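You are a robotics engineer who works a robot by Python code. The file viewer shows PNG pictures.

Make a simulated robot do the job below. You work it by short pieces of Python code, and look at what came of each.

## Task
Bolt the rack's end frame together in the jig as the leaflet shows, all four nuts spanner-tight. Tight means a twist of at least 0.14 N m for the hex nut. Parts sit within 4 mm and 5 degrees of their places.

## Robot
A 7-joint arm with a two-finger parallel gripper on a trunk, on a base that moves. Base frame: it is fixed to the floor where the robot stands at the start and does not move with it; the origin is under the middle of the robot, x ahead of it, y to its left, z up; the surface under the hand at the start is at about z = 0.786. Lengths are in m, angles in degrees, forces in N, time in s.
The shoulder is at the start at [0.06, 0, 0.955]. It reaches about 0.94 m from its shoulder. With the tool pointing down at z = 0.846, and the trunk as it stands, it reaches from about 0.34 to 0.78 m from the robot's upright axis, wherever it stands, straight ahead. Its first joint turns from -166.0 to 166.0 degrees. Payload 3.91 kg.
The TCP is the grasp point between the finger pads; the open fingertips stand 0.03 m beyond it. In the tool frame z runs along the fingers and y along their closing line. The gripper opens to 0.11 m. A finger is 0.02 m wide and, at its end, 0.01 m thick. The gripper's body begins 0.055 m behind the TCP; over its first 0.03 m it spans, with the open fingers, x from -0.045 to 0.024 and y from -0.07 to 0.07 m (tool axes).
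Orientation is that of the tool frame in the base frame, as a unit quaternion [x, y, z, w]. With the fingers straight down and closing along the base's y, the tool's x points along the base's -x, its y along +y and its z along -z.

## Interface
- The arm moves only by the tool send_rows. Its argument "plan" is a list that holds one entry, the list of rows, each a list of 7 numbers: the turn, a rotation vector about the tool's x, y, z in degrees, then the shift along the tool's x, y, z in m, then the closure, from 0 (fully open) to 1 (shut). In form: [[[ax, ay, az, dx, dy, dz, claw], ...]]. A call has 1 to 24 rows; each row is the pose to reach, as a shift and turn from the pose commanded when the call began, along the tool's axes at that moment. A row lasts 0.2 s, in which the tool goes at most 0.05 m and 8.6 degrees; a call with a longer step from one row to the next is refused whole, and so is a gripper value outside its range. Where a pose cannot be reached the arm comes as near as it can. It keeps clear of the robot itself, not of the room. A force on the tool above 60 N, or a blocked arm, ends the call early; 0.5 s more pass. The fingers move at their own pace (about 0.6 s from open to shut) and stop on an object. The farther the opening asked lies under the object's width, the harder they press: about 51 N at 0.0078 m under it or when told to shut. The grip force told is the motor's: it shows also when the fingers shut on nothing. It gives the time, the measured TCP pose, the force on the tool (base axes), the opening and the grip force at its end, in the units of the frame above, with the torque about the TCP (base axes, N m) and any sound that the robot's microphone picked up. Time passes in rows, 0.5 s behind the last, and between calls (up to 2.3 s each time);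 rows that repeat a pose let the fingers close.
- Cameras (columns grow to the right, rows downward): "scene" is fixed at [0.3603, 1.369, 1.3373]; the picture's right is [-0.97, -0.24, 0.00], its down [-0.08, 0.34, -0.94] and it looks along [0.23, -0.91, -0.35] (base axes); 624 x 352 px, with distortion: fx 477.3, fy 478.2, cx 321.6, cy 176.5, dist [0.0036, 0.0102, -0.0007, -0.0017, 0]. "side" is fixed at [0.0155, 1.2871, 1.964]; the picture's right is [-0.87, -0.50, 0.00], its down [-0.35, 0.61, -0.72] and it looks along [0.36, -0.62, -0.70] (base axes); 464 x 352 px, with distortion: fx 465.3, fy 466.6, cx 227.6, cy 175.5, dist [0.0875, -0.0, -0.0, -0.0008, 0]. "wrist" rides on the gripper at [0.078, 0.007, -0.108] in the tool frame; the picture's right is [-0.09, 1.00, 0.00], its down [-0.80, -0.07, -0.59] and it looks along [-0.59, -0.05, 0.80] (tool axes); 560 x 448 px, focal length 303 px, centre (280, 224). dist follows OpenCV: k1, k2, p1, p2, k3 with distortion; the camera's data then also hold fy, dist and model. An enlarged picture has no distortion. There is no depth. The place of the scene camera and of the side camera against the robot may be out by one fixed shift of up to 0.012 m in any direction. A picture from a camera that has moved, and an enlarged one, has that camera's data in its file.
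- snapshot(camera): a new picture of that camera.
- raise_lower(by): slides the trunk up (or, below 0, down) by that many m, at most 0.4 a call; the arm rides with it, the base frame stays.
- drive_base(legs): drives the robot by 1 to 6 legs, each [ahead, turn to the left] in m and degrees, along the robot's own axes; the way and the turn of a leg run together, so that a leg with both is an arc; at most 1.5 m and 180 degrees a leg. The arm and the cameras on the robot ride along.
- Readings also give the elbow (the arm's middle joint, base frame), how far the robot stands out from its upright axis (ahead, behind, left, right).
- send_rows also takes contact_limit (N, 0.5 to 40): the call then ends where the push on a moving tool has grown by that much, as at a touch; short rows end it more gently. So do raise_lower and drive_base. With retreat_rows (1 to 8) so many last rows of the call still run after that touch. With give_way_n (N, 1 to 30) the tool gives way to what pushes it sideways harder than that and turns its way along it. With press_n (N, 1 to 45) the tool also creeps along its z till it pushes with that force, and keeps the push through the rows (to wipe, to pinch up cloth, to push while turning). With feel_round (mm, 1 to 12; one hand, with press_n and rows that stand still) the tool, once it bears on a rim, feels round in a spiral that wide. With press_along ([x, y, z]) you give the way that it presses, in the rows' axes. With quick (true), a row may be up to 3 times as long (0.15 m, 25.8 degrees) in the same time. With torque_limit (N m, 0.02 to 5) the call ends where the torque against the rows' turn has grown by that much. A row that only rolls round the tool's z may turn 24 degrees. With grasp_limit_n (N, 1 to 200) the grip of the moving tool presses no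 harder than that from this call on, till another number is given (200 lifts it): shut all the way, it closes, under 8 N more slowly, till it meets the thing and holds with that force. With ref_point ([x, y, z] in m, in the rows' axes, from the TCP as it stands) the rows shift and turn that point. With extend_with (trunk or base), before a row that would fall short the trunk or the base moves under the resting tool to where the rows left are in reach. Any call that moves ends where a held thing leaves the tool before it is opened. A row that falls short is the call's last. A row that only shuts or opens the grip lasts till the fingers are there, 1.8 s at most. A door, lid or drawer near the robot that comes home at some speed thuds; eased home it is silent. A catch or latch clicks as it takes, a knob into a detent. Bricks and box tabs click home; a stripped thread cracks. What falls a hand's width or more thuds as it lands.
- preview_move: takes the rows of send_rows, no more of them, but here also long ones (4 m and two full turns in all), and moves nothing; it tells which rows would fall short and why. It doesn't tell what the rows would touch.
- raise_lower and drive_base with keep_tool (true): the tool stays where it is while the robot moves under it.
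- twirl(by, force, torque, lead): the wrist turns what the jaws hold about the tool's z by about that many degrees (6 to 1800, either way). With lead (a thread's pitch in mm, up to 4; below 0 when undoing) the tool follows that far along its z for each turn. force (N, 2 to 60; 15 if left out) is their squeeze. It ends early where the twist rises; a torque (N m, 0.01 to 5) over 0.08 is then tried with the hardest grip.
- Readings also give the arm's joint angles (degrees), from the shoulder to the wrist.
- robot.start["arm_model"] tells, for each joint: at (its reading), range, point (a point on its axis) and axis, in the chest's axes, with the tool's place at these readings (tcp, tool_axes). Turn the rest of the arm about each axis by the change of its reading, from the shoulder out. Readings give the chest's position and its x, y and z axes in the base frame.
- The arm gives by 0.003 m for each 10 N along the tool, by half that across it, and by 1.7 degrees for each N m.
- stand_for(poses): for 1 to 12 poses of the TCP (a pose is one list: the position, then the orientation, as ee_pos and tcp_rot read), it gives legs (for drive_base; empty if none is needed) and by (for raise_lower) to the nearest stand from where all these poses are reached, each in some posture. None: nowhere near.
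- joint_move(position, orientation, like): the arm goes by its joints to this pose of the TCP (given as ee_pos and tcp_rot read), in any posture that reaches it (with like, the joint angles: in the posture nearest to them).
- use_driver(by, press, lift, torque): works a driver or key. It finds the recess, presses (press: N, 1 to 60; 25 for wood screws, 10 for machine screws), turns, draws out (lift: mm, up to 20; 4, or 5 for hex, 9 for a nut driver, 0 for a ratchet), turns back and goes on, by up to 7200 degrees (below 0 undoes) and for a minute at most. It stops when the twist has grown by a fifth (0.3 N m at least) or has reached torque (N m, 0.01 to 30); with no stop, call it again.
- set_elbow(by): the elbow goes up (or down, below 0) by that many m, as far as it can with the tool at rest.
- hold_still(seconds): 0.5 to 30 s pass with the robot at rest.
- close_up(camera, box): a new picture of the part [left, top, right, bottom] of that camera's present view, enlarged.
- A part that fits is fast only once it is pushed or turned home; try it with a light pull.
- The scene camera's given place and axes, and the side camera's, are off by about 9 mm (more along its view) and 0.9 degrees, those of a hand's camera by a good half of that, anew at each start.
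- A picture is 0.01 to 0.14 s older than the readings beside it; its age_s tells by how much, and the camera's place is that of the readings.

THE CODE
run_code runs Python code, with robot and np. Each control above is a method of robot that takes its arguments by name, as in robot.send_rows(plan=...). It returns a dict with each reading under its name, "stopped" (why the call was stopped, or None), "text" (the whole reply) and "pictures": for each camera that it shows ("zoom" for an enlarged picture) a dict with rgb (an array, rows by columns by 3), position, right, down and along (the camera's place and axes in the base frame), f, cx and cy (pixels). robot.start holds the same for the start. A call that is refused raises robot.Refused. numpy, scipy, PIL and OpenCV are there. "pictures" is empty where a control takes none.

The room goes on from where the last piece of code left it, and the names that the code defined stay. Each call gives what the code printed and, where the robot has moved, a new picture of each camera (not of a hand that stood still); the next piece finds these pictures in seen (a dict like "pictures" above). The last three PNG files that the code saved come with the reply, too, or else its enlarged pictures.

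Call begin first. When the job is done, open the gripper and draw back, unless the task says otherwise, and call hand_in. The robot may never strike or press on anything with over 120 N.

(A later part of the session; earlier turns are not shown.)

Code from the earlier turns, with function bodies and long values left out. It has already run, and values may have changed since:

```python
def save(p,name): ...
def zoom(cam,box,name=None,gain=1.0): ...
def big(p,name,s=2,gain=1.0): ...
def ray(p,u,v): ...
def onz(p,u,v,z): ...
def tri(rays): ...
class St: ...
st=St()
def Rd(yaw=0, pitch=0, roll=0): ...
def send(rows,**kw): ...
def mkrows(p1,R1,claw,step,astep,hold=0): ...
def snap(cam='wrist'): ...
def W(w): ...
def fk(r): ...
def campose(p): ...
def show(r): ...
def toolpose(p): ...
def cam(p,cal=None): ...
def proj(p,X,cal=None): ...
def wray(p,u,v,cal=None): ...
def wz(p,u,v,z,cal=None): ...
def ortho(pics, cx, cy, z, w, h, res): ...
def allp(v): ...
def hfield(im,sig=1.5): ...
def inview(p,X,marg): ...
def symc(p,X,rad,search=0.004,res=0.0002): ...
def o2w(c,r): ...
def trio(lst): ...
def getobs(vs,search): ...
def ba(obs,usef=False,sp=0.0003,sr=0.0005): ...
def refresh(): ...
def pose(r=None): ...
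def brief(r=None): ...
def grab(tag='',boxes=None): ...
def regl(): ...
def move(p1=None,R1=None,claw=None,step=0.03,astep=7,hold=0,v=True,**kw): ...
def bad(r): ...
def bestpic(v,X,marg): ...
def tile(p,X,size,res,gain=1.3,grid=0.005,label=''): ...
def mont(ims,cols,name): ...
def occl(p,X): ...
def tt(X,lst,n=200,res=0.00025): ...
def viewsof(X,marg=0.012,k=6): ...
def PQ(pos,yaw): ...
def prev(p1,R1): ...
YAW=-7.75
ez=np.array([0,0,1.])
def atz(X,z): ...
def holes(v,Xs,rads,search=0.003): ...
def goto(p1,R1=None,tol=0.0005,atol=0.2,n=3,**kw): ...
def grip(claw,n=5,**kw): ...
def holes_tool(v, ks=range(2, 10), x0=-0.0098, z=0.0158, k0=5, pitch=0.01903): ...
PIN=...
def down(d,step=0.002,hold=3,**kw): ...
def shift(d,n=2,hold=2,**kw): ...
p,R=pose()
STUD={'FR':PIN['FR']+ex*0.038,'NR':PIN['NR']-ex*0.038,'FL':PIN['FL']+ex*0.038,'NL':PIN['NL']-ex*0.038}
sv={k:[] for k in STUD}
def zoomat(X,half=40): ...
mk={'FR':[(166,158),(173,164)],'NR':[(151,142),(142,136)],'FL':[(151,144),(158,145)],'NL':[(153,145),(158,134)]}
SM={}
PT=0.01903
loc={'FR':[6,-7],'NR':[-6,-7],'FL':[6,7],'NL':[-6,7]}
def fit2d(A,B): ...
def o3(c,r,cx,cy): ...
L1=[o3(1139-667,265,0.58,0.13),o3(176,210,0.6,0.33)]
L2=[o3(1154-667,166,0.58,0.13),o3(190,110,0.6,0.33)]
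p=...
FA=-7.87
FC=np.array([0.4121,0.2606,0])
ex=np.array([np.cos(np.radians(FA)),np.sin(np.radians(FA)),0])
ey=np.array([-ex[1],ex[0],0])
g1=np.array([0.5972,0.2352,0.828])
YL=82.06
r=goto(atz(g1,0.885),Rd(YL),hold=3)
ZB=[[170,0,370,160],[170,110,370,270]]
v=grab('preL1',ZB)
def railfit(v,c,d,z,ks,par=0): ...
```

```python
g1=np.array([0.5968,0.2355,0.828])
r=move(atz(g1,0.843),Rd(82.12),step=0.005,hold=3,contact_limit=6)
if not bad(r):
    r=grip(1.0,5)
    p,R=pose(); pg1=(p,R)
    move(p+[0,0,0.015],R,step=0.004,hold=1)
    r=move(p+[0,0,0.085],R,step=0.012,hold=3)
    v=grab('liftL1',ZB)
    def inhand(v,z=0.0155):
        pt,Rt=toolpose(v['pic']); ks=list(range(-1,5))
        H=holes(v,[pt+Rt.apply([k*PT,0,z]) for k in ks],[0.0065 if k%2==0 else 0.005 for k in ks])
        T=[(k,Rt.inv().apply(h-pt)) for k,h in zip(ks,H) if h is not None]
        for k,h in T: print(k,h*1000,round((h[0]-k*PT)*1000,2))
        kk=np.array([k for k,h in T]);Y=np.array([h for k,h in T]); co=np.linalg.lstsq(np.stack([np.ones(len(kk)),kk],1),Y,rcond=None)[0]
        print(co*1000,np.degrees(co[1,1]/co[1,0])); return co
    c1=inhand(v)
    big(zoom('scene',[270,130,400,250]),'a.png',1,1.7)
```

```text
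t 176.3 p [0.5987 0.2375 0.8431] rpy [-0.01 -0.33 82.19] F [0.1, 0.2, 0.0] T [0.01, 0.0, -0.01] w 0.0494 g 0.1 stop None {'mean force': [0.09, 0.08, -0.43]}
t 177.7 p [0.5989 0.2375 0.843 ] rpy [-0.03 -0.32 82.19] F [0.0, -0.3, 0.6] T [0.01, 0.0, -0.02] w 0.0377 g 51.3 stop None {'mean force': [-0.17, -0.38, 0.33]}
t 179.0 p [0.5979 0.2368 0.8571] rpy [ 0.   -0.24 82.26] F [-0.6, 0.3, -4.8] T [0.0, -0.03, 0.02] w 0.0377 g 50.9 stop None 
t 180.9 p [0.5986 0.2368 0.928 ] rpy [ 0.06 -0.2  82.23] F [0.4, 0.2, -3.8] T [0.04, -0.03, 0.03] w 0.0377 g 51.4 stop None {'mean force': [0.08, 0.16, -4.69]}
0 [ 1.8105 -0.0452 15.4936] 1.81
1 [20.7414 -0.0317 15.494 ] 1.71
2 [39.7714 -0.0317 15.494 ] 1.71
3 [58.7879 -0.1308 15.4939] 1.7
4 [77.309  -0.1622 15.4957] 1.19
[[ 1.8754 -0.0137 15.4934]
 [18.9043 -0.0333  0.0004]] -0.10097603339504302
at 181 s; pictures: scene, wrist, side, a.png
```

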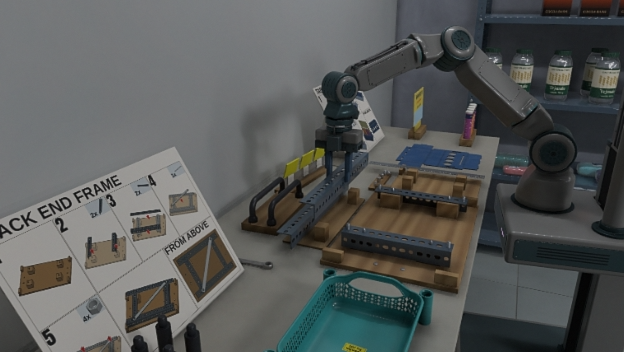

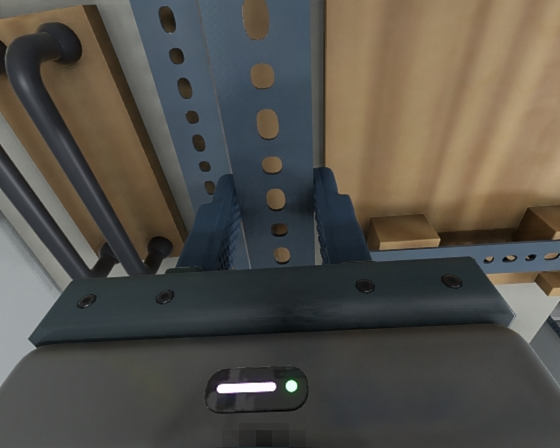

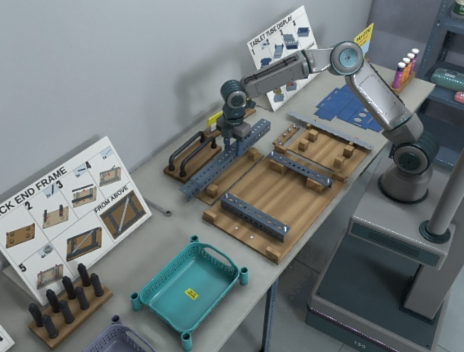

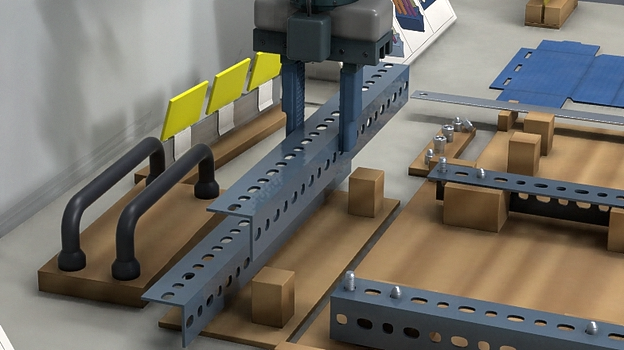

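```python
YN=FA+90
cN=FC-ex*6*PT; tN=cN+ey*0.00175
move(atz(tN,0.935),Rd(YN),step=0.02,hold=2)
r=goto(atz(tN,0.895),Rd(YN),step=0.01,hold=2)
r=move(atz(tN,0.872),Rd(YN),step=0.004,hold=2,contact_limit=4)
r=goto(atz(tN,0.870),Rd(YN),step=0.002,hold=3,tol=0.0004,atol=0.12,contact_limit=4); print(tN,r['joint angles'])
big(zoom('scene',[425,205,485,260]),'a.png',2,1.7)
big(zoom('side',[265,150,350,250]),'b.png',2,1.3)
```

```text
t 184.6 p [0.2993 0.2797 0.9379] rpy [ 0.28 -0.14 81.74] F [0.4, 0.2, -4.4] T [0.03, -0.04, 0.05] w 0.0377 g 51.3 stop None {'mean force': [-0.84, -0.39, -4.9]}
t 187.5 p [0.2985 0.2783 0.895 ] rpy [-0.    0.25 82.19] F [-0.3, -0.3, -5.5] T [0.04, -0.06, 0.0] w 0.0377 g 50.6 stop None {'mean force': [-0.12, -0.25, -4.69]}
t 189.3 p [0.301  0.2771 0.8728] rpy [ 0.01 -0.25 82.23] F [0.0, 0.4, -4.4] T [0.01, -0.02, -0.02] w 0.0377 g 50.9 stop None {'mean force': [0.2, 0.42, -4.92]}
t 192.5 p [0.2983 0.2771 0.8682] rpy [-0.17 -0.03 81.8 ] F [-0.3, -0.2, -4.7] T [0.0, -0.06, -0.02] w 0.0377 g 51.5 stop None {'mean force': [-0.4, 0.28, -5.17]}
[0.2992 0.278  0.    ] [2.8, 20.5, 59.7, 129.0, -26.4, 43.4, -6.7]
at 193 s; pictures: scene, wrist, side, a.png, b.png
```

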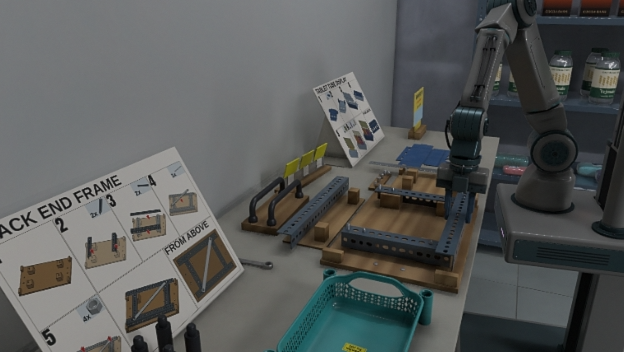

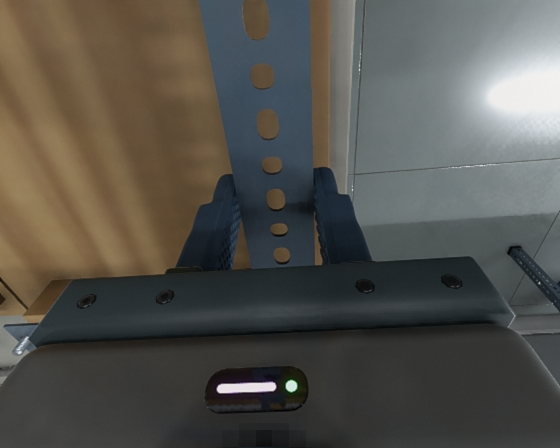

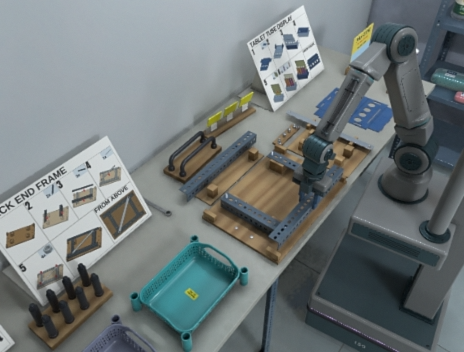

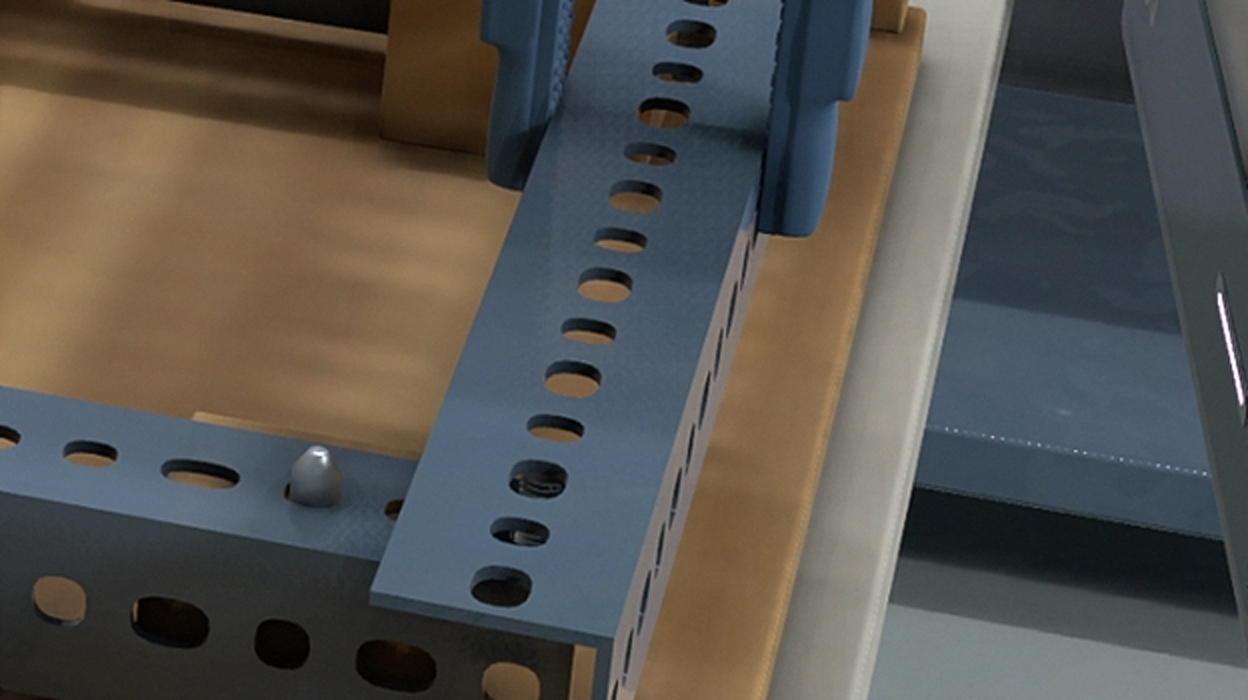

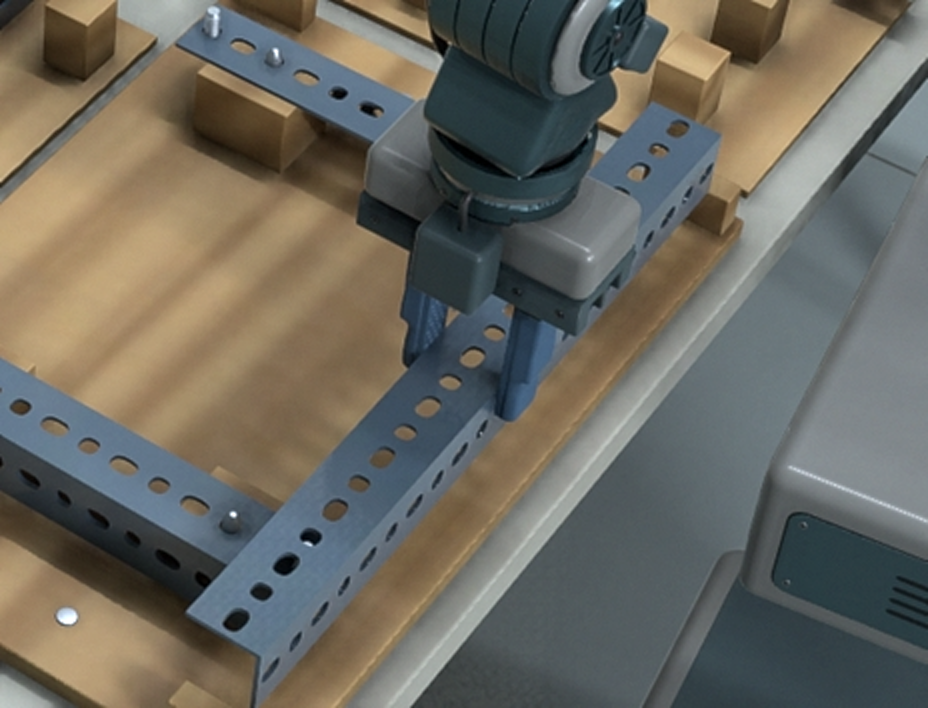

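```python
def err(p1,R1):
    p,R=pose(); return np.concatenate([(p-p1)*1000,(R*R1.inv()).as_rotvec(degrees=True)])
def step(dp=(0,0,0),dr=(0,0,0),n=1,hold=2,**kw):
    p,R=pose(); dv=R.inv().apply(dp); da=R.inv().apply(dr)
    rows=[list(da*i/n)+list(dv*i/n)+[st.claw] for i in range(1,n+1)]
    return send(rows+[rows[-1]]*hold,**kw)
T=atz(tN,0.876); RT=Rd(YN)
step([0,0,0.008],n=4); print(err(T,RT).round(2),st.r['joint angles'])
for i in range(3): step(); print('zero',err(T,RT).round(2),st.r['joint angles'])
for i in range(6):
    e=err(T,RT); step(-e[:3]/1000*0.6,-e[3:]*0.6); print('corr',err(T,RT).round(2),st.r['joint angles'])
```

```text
[ 0.38 -1.35  1.21  0.05 -0.12 -0.28] [3.9, 19.6, 60.8, 128.3, -24.9, 44.5, -8.0]
zero [ 0.25 -1.5   0.97  0.03 -0.1  -0.28] [3.9, 19.6, 60.8, 128.4, -25.0, 44.5, -8.0]
zero [ 0.26 -1.5   1.07  0.03 -0.1  -0.28] [3.9, 19.6, 60.8, 128.4, -25.0, 44.5, -8.0]
zero [ 0.26 -1.5   1.07  0.03 -0.1  -0.28] [3.9, 19.6, 60.8, 128.4, -25.0, 44.5, -8.0]
corr [ 1.29 -1.18 -0.36 -0.02 -0.21 -0.22] [3.8, 19.7, 60.7, 128.4, -25.1, 44.4, -7.9]
corr [-0.98  0.75  1.05  0.   -0.13 -0.28] [3.6, 19.7, 60.7, 128.3, -25.0, 44.5, -7.8]
corr [-0.38 -0.21 -1.04 -0.1   0.33  0.18] [3.9, 20.1, 60.8, 128.1, -25.0, 44.8, -8.5]
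corr [-0.49 -0.22 -1.05 -0.11  0.32  0.2 ] [3.8, 20.1, 60.8, 128.1, -25.0, 44.8, -8.5]
corr [-0.54  1.87  2.   -0.06 -0.25  0.16] [3.8, 19.7, 60.8, 128.3, -25.1, 44.5, -8.3]
corr [ 1.5   0.18 -0.79  0.4  -0.23 -0.35] [4.2, 19.6, 60.8, 128.6, -24.9, 43.8, -8.3]
at 201 s; pictures: scene, wrist, side
```

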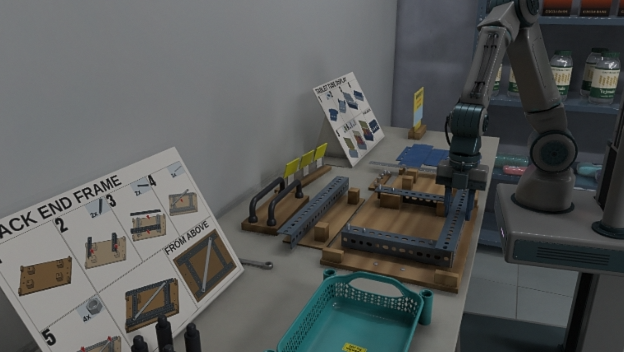

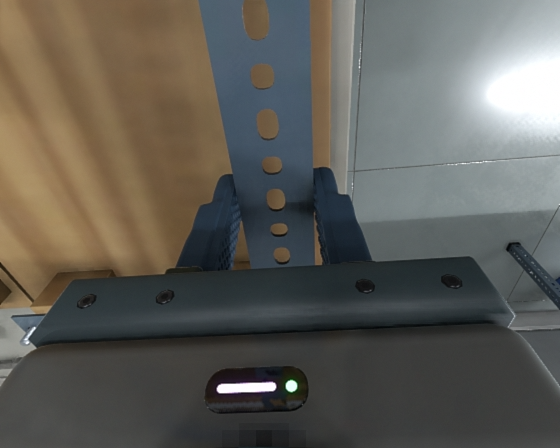

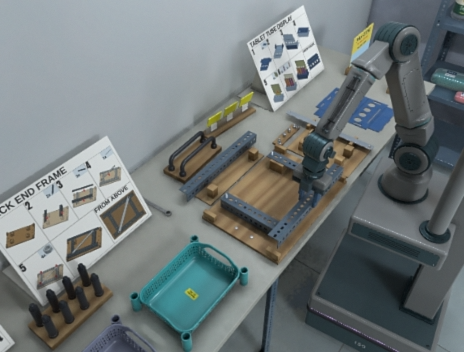

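```python
def hop(dp=(0,0,0),dr=(0,0,0),up=0.01,nd=4,hold=2,**kw):
    p,R=pose(); da=R.inv().apply(dr); dp=np.array(dp)
    rows=[list(da)+list(R.inv().apply(dp+ez*up))+[st.claw]]*2
    rows+=[list(da)+list(R.inv().apply(dp+ez*up*(1-i/nd)))+[st.claw] for i in range(1,nd+1)]
    return send(rows+[rows[-1]]*hold,**kw)
for i in range(2): hop(); print('zero',err(T,RT).round(2),st.r['joint angles'])
for i in range(4):
    e=err(T,RT); hop(-e[:3]/1000*0.8,-e[3:]*0.8); print('corr',err(T,RT).round(2),st.r['joint angles'])
```

```text
zero [ 0.23 -1.19  0.04  0.42 -0.25 -0.35] [5.3, 20.1, 62.2, 128.7, -25.8, 44.1, -7.4]
zero [-0.26 -1.49 -0.06  0.42 -0.26 -0.34] [5.2, 20.0, 62.0, 128.8, -25.7, 44.0, -7.5]
corr [ 0.2   1.36 -0.12 -0.27  0.2   0.16] [4.2, 20.6, 61.6, 128.0, -26.0, 45.1, -7.5]
corr [ 0.42  1.02  0.04 -0.24  0.14  0.15] [4.2, 20.5, 61.4, 128.1, -25.9, 45.0, -7.7]
corr [ 0.84 -1.48 -0.57  0.2   0.11 -0.27] [4.8, 20.1, 61.5, 128.6, -25.4, 44.2, -8.0]
corr [ 0.15  0.07  1.2   0.22 -0.01  0.35] [4.4, 20.1, 61.5, 128.4, -25.4, 44.4, -8.2]
at 211 s; pictures: scene, wrist, side
```

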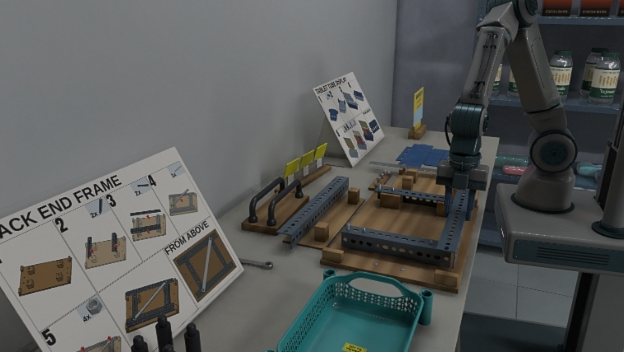

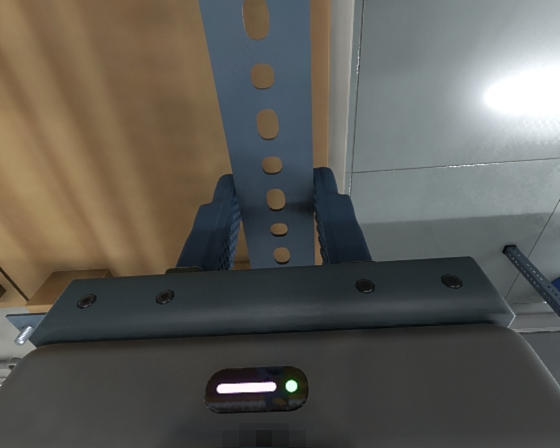

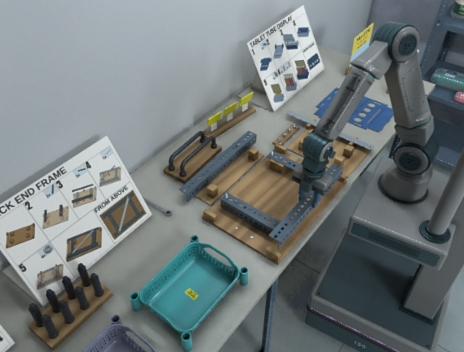

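```python
def jac(r):
    q0=np.array(r['joint angles']); p0,Ra=fk(r); J=np.zeros((6,7))
    for i in range(7):
        rr=dict(r); q=q0.copy(); q[i]+=0.1; rr['joint angles']=q; p,R=fk(rr)
        J[:3,i]=(p-p0)/0.1; J[3:,i]=(R*Ra.inv()).as_rotvec(degrees=True)/0.1
    return J
def excursion(up=0.012,amp=0.8):
    # an offset pose from which every joint moves the same way as in a straight descent
    J=jac(st.r); Wt=np.diag([1,1,1,0.005,0.005,0.005]); Ji=np.linalg.pinv(Wt@J)
    dq=Ji@Wt@np.array([0,0,up,0,0,0]); dq2=np.sign(dq)*np.maximum(np.abs(dq),amp); dq2[:4]=np.sign(dq[:4])*np.maximum(np.abs(dq[:4]),amp*0.4)
    d=J@dq2; return d,dq
def hop(dp=(0,0,0),dr=(0,0,0),exc=None,nd=4,hold=2,**kw):
    p,R=pose(); dp=np.array(dp); dr=np.array(dr)
    def row(f): return list(R.inv().apply(dr+exc[3:]*f))+list(R.inv().apply(dp+exc[:3]*f))+[st.claw]
    rows=[row(1)]*2+[row(1-i/nd) for i in range(1,nd+1)]
    return send(rows+[rows[-1]]*hold,**kw)
exc,dq=excursion(); print(exc,dq)
for i in range(2): hop(exc=exc); print('zero',err(T,RT).round(2),st.r['joint angles'])
for i in range(3):
    e=err(T,RT); hop(-e[:3]/1000*0.8,-e[3:]*0.8,exc); print('corr',err(T,RT).round(2),st.r['joint angles'])
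```

```text
[-0.     0.     0.012 -0.     0.    -0.   ] [ 1.9604 -1.4553  1.9115 -0.7179  2.1702  1.5789 -1.9259]
zero [-0.35 -0.48  1.06  0.27  0.01  0.24] [4.6, 19.9, 61.5, 128.5, -25.1, 44.4, -8.5]
zero [ 0.39  0.89 -0.49  0.15 -0.03  0.27] [4.1, 20.0, 61.1, 128.4, -25.3, 44.2, -8.3]
corr [-1.41 -1.28  0.92  0.24 -0.01 -0.22] [4.4, 19.4, 61.2, 128.6, -24.6, 44.2, -8.4]
corr [ 0.1   0.93  0.4  -0.13 -0.26  0.14] [4.3, 20.5, 61.7, 128.2, -26.4, 44.9, -7.1]
corr [-0.47  0.2  -1.23 -0.14 -0.18  0.08] [4.4, 20.2, 61.7, 128.5, -26.1, 44.7, -7.3]
at 219 s; pictures: scene, wrist, side
```

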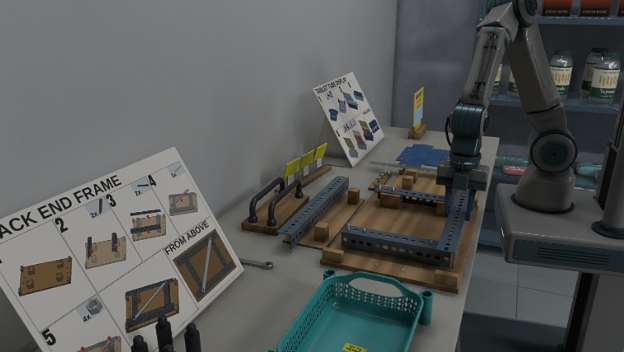

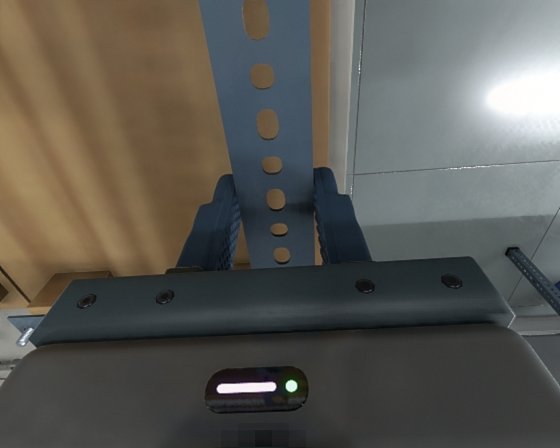

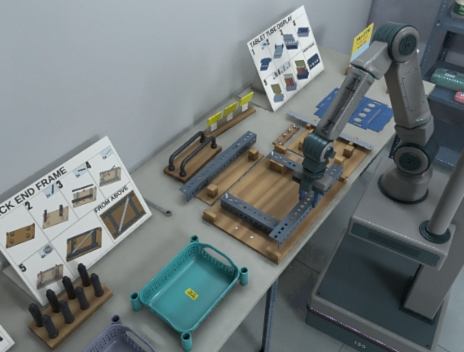

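```python
r=down(0.014,step=0.001,contact_limit=4); print(err(T,RT).round(2))
big(zoom('scene',[425,205,485,260]),'a.png',1,1.7)
big(zoom('side',[265,150,350,250]),'b.png',2,1.3)
```

```text
t 222.6 p [0.2995 0.2783 0.8645] rpy [-0.29  0.17 82.31] F [-0.3, 0.5, -4.5] T [0.01, -0.05, 0.0] w 0.0377 g 51.1 stop stopped in row 14: the force on the tool changed by as much as was asked; the commanded pose now lies on the row's line, as far along as the tool got 
[  0.26   0.3  -11.49  -0.21  -0.27   0.18]
at 223 s; pictures: scene, wrist, side, a.png, b.png
```

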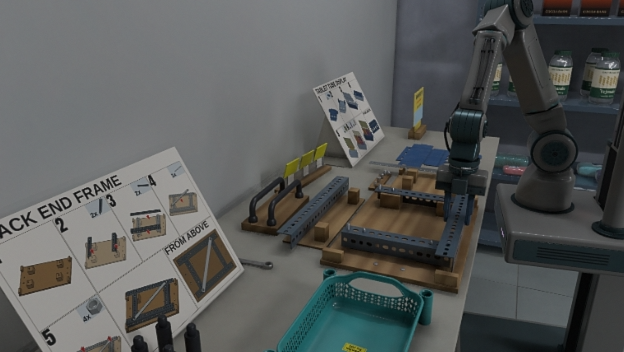

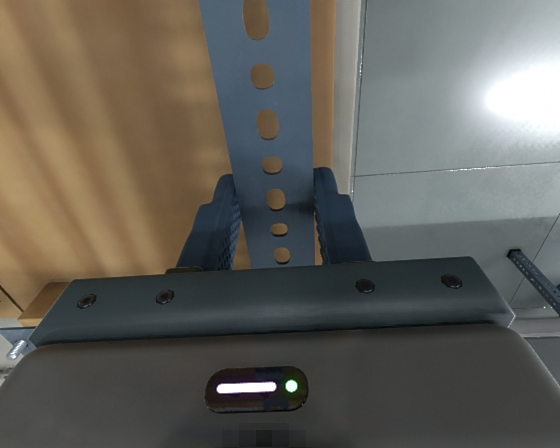

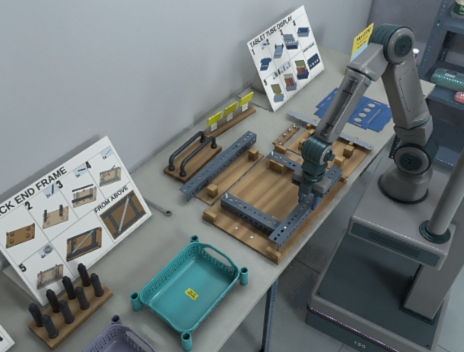

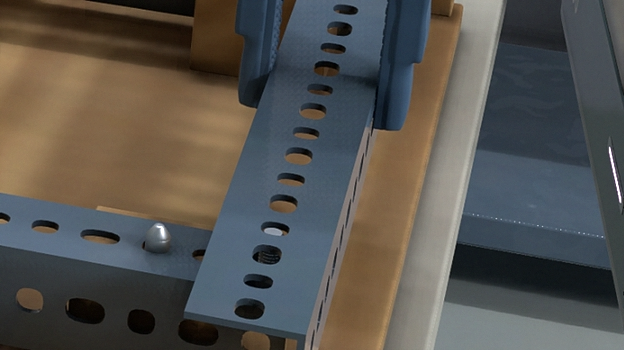

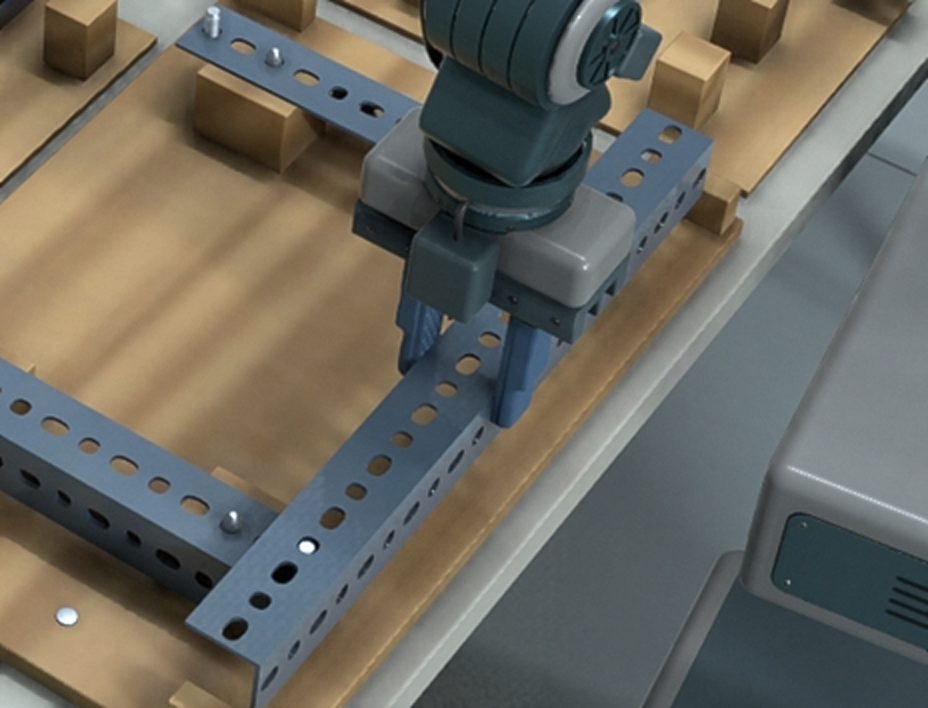

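```python
big(zoom('side',[285,225,335,265]),'a.png',1,1.3)
big(zoom('scene',[440,222,480,252]),'b.png',1,1.7)
r=down(0.006,step=0.0005,contact_limit=10); print(err(T,RT).round(2))
big(zoom('side',[265,150,350,250]),'c.png',2,1.3)
```

```text
t 225.8 p [0.2989 0.2772 0.8583] rpy [-0.25  0.17 82.  ] F [0.6, -0.8, -4.8] T [0.02, -0.03, -0.11] w 0.0377 g 50.5 stop None {'mean force': [0.97, 0.15, -4.85]}
[ -0.31  -0.8  -17.71  -0.21  -0.22  -0.13]
at 226 s; pictures: scene, wrist, side, a.png, b.png, c.png
```

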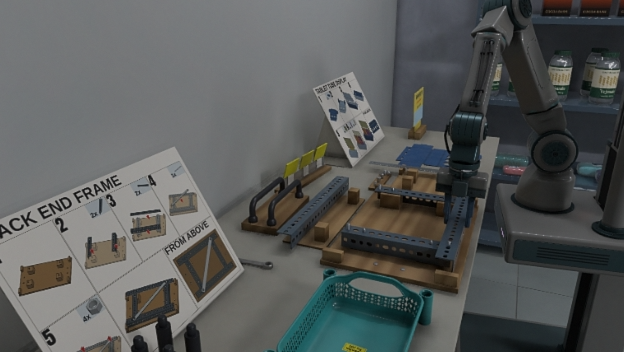

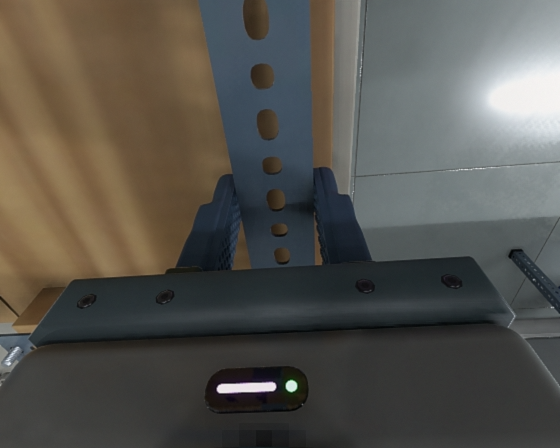

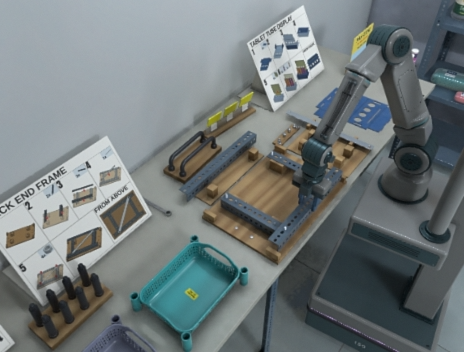

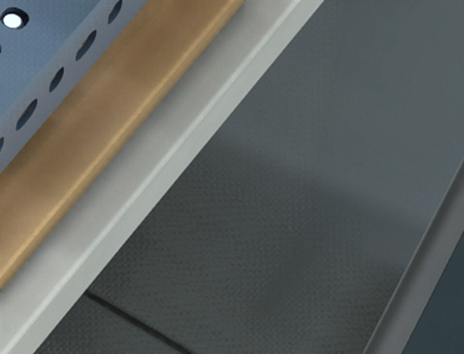

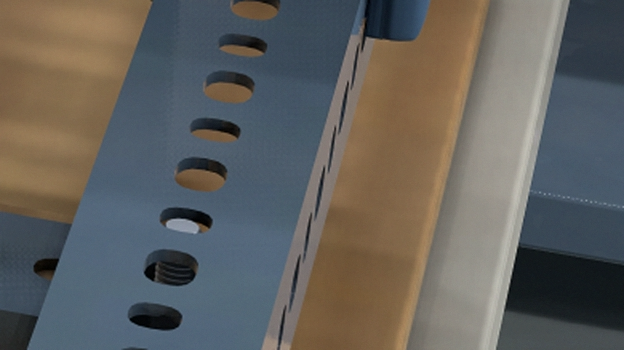

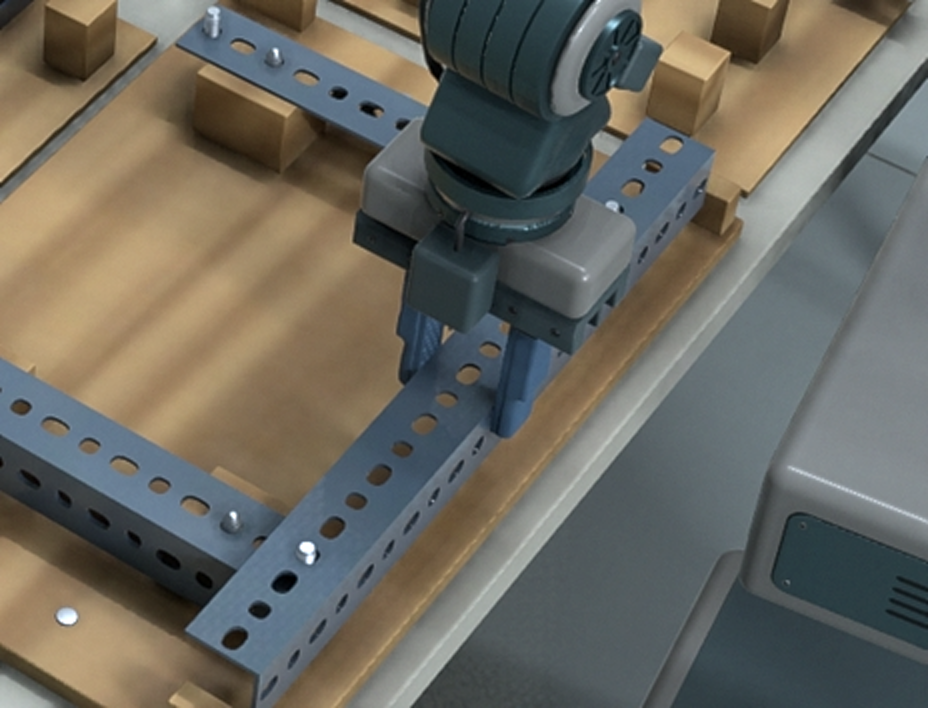

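```python
r=down(0.012,step=0.001,contact_limit=8); print(err(T,RT).round(2))
big(zoom('side',[265,150,350,250]),'c.png',2,1.3)
```

```text
t 228.5 p [0.2989 0.278  0.8512] rpy [-0.18 -0.09 82.24] F [0.4, 0.5, -3.4] T [0.13, -0.07, -0.02] w 0.0377 g 51.0 stop stopped in row 11: the force on the tool changed by as much as was asked; the commanded pose now lies on the row's line, as far along as the tool got 
[ -0.3   -0.01 -24.76   0.06  -0.19   0.11]
at 228 s; pictures: scene, wrist, side, c.png
```

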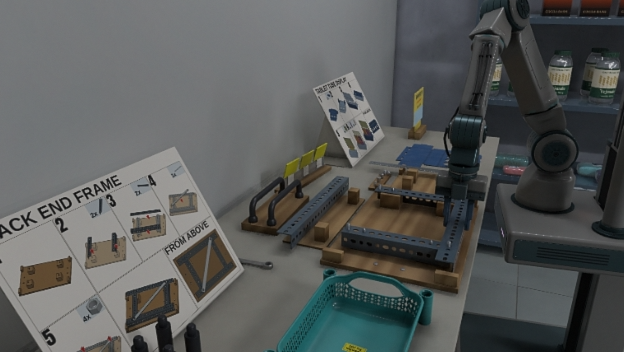

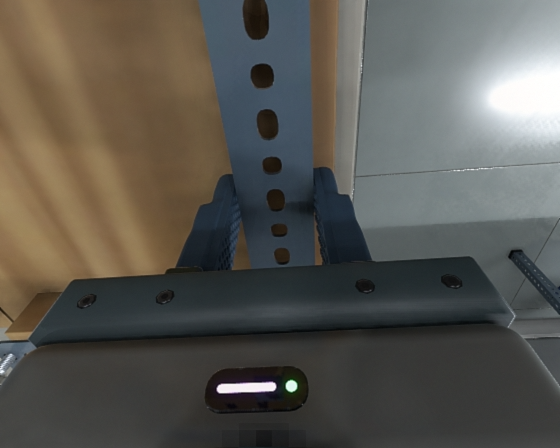

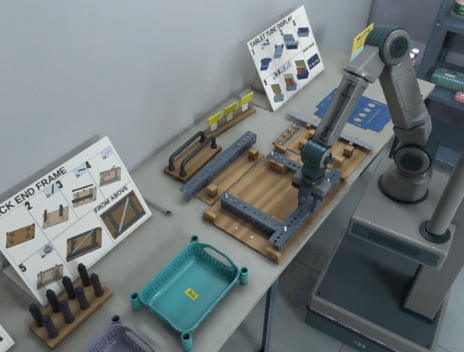

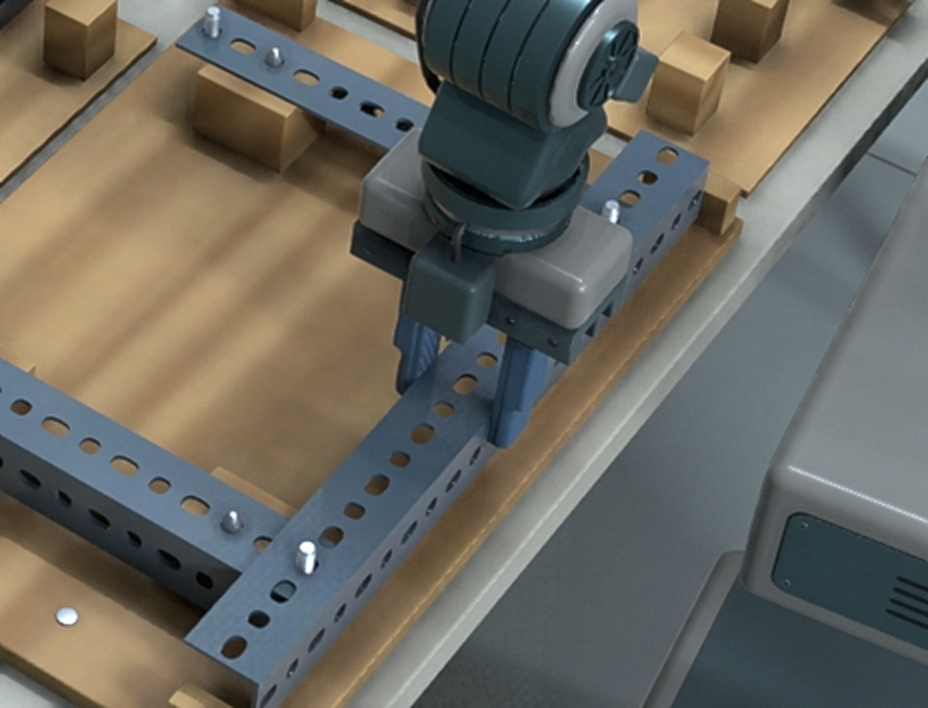

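```python
r=grip(W(0.06),4)
p,R=pose(); move(p+[0,0,0.08],R,step=0.012,hold=1)
big(zoom('scene',[390,180,490,285]),'a.png',2,1.7)
g2=np.array([0.656,0.2272,0.828])
r=move([0.48,0.25,0.96],Rd(-8)); print(r['joint angles'])
r=move(atz(g2,0.95),Rd(-98)); print(r['joint angles'])
r=move(atz(g2,0.895),Rd(-98),hold=3,step=0.01); print(r['joint angles'])
v=grab('preL2',ZB)
co=railfit(v,g2,ey,0.828,range(-2,5))
```

```text
t 229.6 p [0.2989 0.2781 0.851 ] rpy [-0.17 -0.08 82.24] F [0.4, 0.9, 0.5] T [0.03, 0.0, 0.0] w 0.0598 g 0.1 stop None {'mean force': [0.21, 0.08, -0.34]}
t 231.6 p [0.2971 0.2789 0.9313] rpy [ 0.2   0.06 82.29] F [-0.3, 0.4, -0.2] T [-0.01, 0.02, 0.02] w 0.0598 g 0.0 stop None 
t 234.6 p [0.482  0.2462 0.9609] rpy [ 0.07 -0.08 -8.33] F [-0.2, -1.1, 0.5] T [0.01, 0.0, 0.0] w 0.0598 g 0.2 stop None 
[-0.5, 23.5, 38.7, 99.2, -16.2, 62.9, 52.6]
t 237.7 p [0.6555 0.228  0.9513] rpy [  0.22   0.11 -97.92] F [-0.1, 0.3, 0.6] T [0.03, 0.0, -0.02] w 0.0598 g 0.0 stop None 
[-13.9, 44.3, 14.3, 60.4, -10.2, 76.2, 124.6]
t 239.5 p [0.656  0.2276 0.8931] rpy [ -0.03  -0.05 -98.04] F [-0.5, 0.1, -0.2] T [-0.02, 0.02, 0.02] w 0.0598 g 0.1 stop None {'mean force': [-0.21, 0.08, -0.1]}
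[-12.9, 46.6, 15.2, 65.7, -11.8, 69.2, 125.8]
n [-2 -1  0  1  2  3  4] centre [0.6574 0.2281 0.828 ] pitch 0.019039297554676534 dir 82.2423508514737 res 0.31428571428579466
at 240 s; pictures: scene, wrist, side, a.png
```

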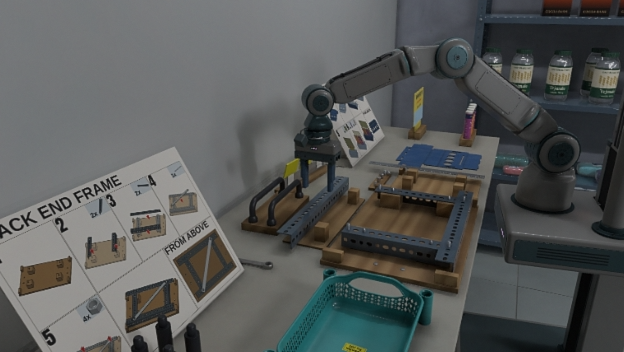

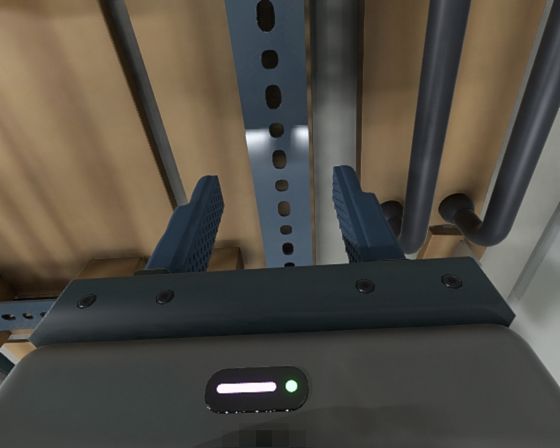

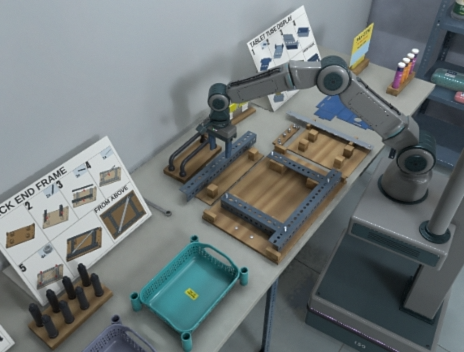

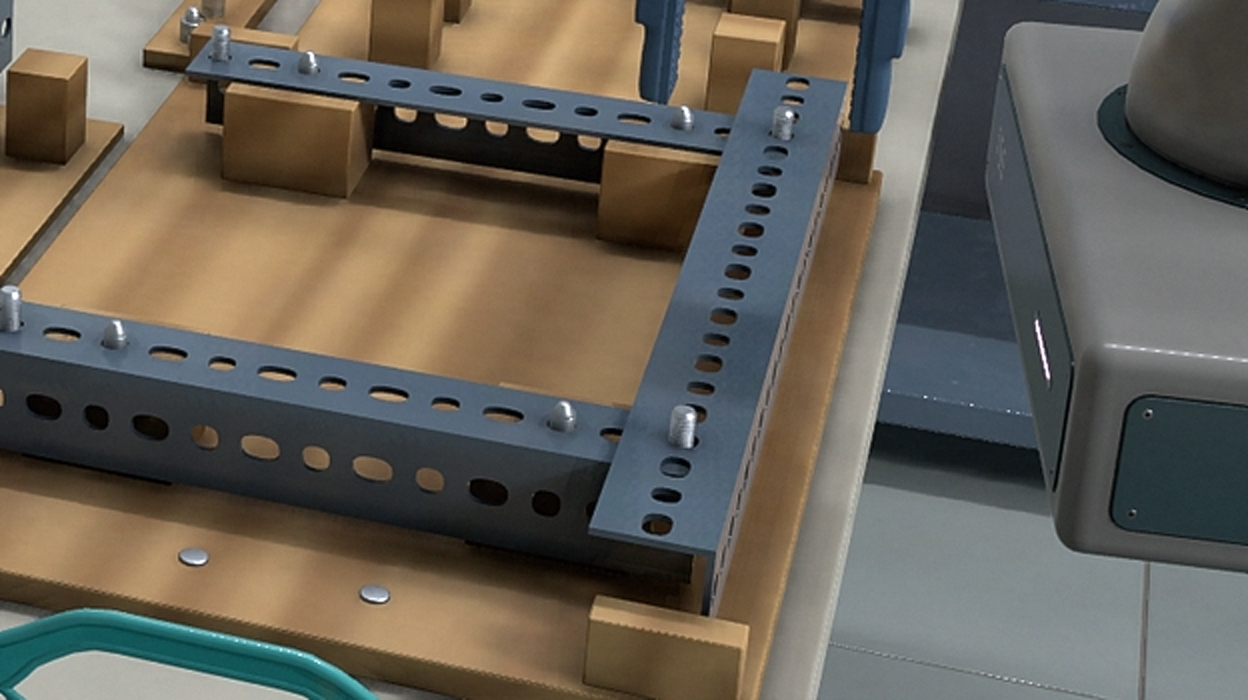

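```python
g2=np.array([0.657,0.228,0.828])
r=move(atz(g2,0.843),Rd(-97.87),step=0.005,hold=3,contact_limit=6)
if not bad(r):
    r=grip(1.0,5)
    p,R=pose(); pg2=(p,R)
    move(p+[0,0,0.015],R,step=0.004,hold=1)
    r=move(p+[0,0,0.11],R,step=0.012,hold=1)
    r=move([0.48,0.245,0.96],Rd(-97.87),step=0.02)
    r=move([0.48,0.245,0.96],Rd(-8),astep=4)
    r=move([0.48,0.245,0.96],Rd(YN),astep=4,hold=2); print(r['joint angles'])
    v=grab('liftL2',ZB); c2=inhand(v)
```

```text
t 242.5 p [0.6565 0.2276 0.843 ] rpy [ -0.04  -0.04 -98.02] F [0.5, -0.3, 0.4] T [-0.03, 0.02, 0.02] w 0.0598 g 0.0 stop None {'mean force': [-0.22, -0.35, -0.14]}
t 243.9 p [0.6564 0.2277 0.843 ] rpy [ -0.05  -0.05 -98.01] F [0.1, 0.1, 0.0] T [-0.02, -0.02, 0.01] w 0.0378 g 50.9 stop None {'mean force': [-0.51, -0.18, 0.18]}
t 245.1 p [0.6572 0.2285 0.8578] rpy [ -0.04  -0.14 -98.04] F [0.2, 0.3, -4.3] T [0.02, -0.06, 0.04] w 0.0378 g 50.8 stop None 
t 247.3 p [0.6559 0.2276 0.9544] rpy [  0.02  -0.06 -98.05] F [0.1, -0.7, -4.6] T [0.02, -0.01, 0.0] w 0.0378 g 51.2 stop None 
t 249.6 p [0.4801 0.2437 0.9605] rpy [  0.22  -0.1  -97.51] F [-0.5, 0.4, -5.1] T [0.0, -0.03, -0.02] w 0.0378 g 51.6 stop None 
t 254.7 p [0.4822 0.2433 0.959 ] rpy [ 0.35  0.41 -8.33] F [-0.2, -0.8, -5.0] T [0.05, 0.0, -0.01] w 0.0378 g 51.2 stop None 
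t 260.4 p [0.4789 0.2459 0.9599] rpy [ 0.01 -0.36 82.28] F [-0.8, 0.0, -5.0] T [0.0, 0.04, 0.0] w 0.0378 g 51.6 stop None {'mean force': [-0.23, -0.01, -4.78]}
[12.0, 28.7, 56.8, 100.1, -26.1, 65.3, -29.6]
-1 [-18.5934   0.2436  15.4973] 0.44
0 [-0.482   0.1662 15.503 ] -0.48
1 [19.1559  0.1848 15.4992] 0.13
2 [38.1725  0.0857 15.4993] 0.11
3 [56.9775 -0.0857 15.5007] -0.11
4 [76.0075 -0.0857 15.5007] -0.11
[[ 0.0654  0.192  15.4996]
 [18.9828 -0.0715  0.0003]] -0.21568048056158143
at 260 s; pictures: scene, wrist, side, 553_zoom.png, 554_zoom.png
```

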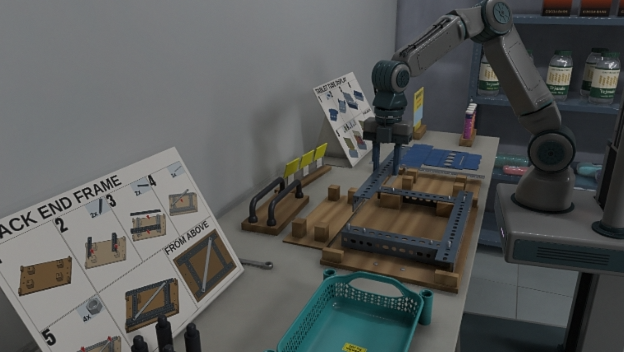

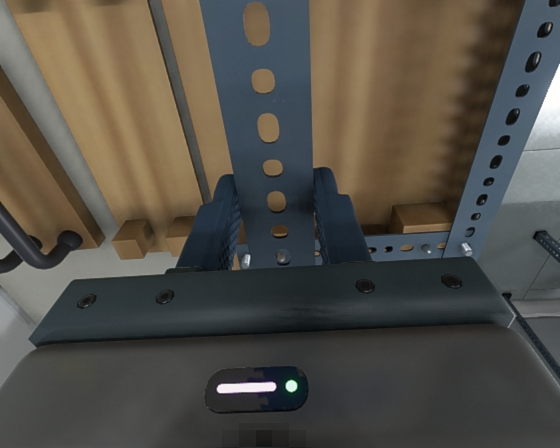

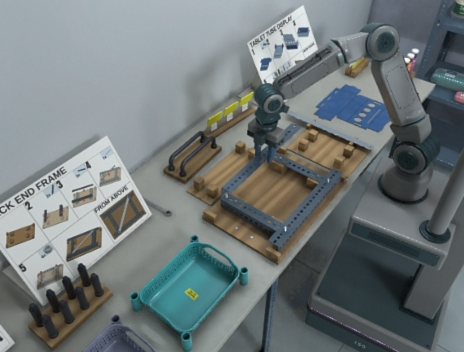

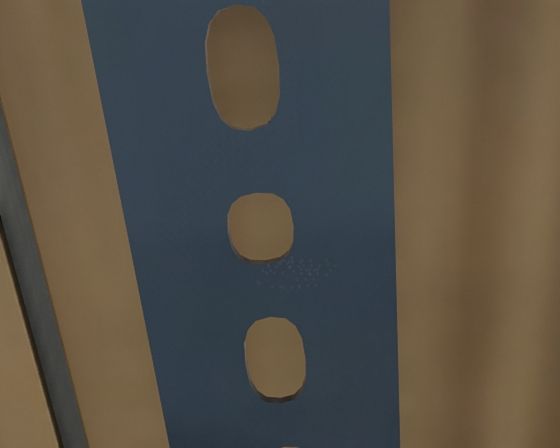

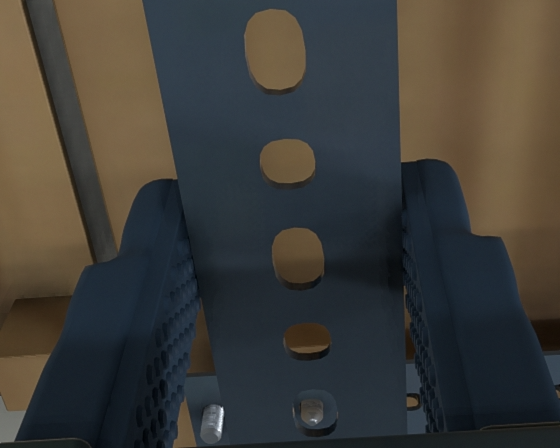

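```python
cF=FC+ex*6*PT; tF=cF+ex*0.00015
RT=Rd(YN-0.15)
move(atz(tF,0.90),RT,step=0.01,hold=2)
T=atz(tF,0.873)
r=move(T,RT,step=0.004,hold=3,contact_limit=4); print(err(T,RT).round(2))
def settle(T,RT,tol=0.6,atol=0.15,n=8,gain=0.5,ztol=1.5,ttol=0.35):
    for i in range(n):
        e=err(T,RT)
        if np.hypot(*e[:2])<tol and abs(e[5])<atol and abs(e[2])<ztol and np.abs(e[3:5]).max()<ttol: break
        step(-e[:3]/1000*gain,-e[3:]*gain)
    e=err(T,RT); print('settled',i,e.round(2)); return e
settle(T,RT)
```

```text
t 262.5 p [0.5252 0.2449 0.8998] rpy [-0.15  0.08 82.35] F [-0.6, 0.5, -5.5] T [-0.02, 0.05, -0.02] w 0.0378 g 51.1 stop None {'mean force': [0.29, -0.22, -4.9]}
t 264.7 p [0.5268 0.2444 0.8734] rpy [ 0.07  0.18 81.9 ] F [-0.9, -0.8, -5.2] T [0.0, 0.06, 0.04] w 0.0378 g 50.6 stop None {'mean force': [0.09, 0.37, -5.26]}
[ 1.41 -0.53  0.45 -0.17  0.09 -0.08]
settled 1 [ 0.05  0.15 -0.24 -0.18 -0.01 -0.05]
at 265 s; pictures: scene, wrist, side
```

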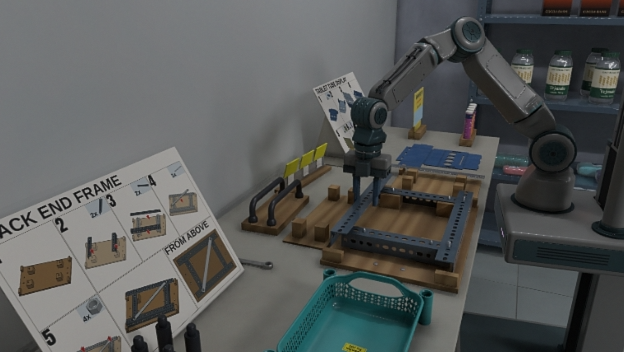

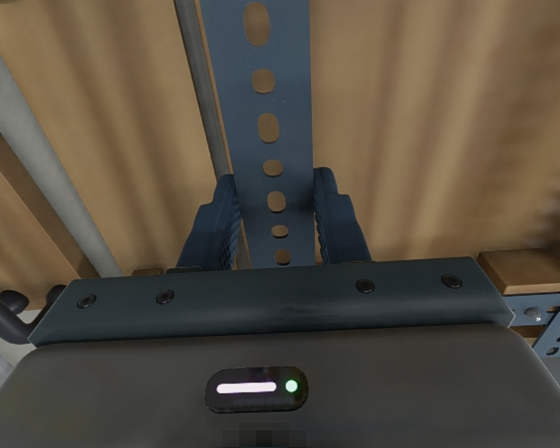

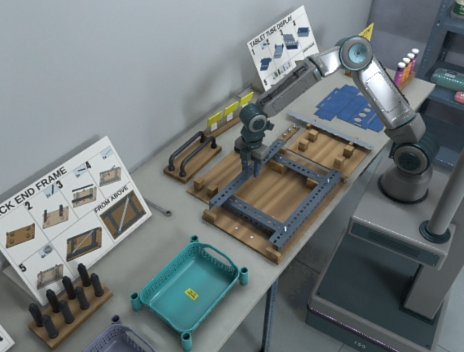

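```python
r=down(0.013,step=0.001,contact_limit=4); print(err(T,RT).round(2))
big(zoom('side',[200,125,310,220]),'b.png',2,1.3)
big(zoom('scene',[325,175,410,245]),'a.png',2,1.7)
```

```text
t 268.8 p [0.5238 0.2438 0.8601] rpy [-0.02  0.3  81.85] F [0.3, 1.1, -5.6] T [0.01, 0.04, 0.02] w 0.0378 g 51.3 stop None {'mean force': [0.0, 0.46, -4.76]}
[ -1.6   -1.1  -12.91  -0.3    0.02  -0.13]
at 269 s; pictures: scene, wrist, side, b.png, a.png
```

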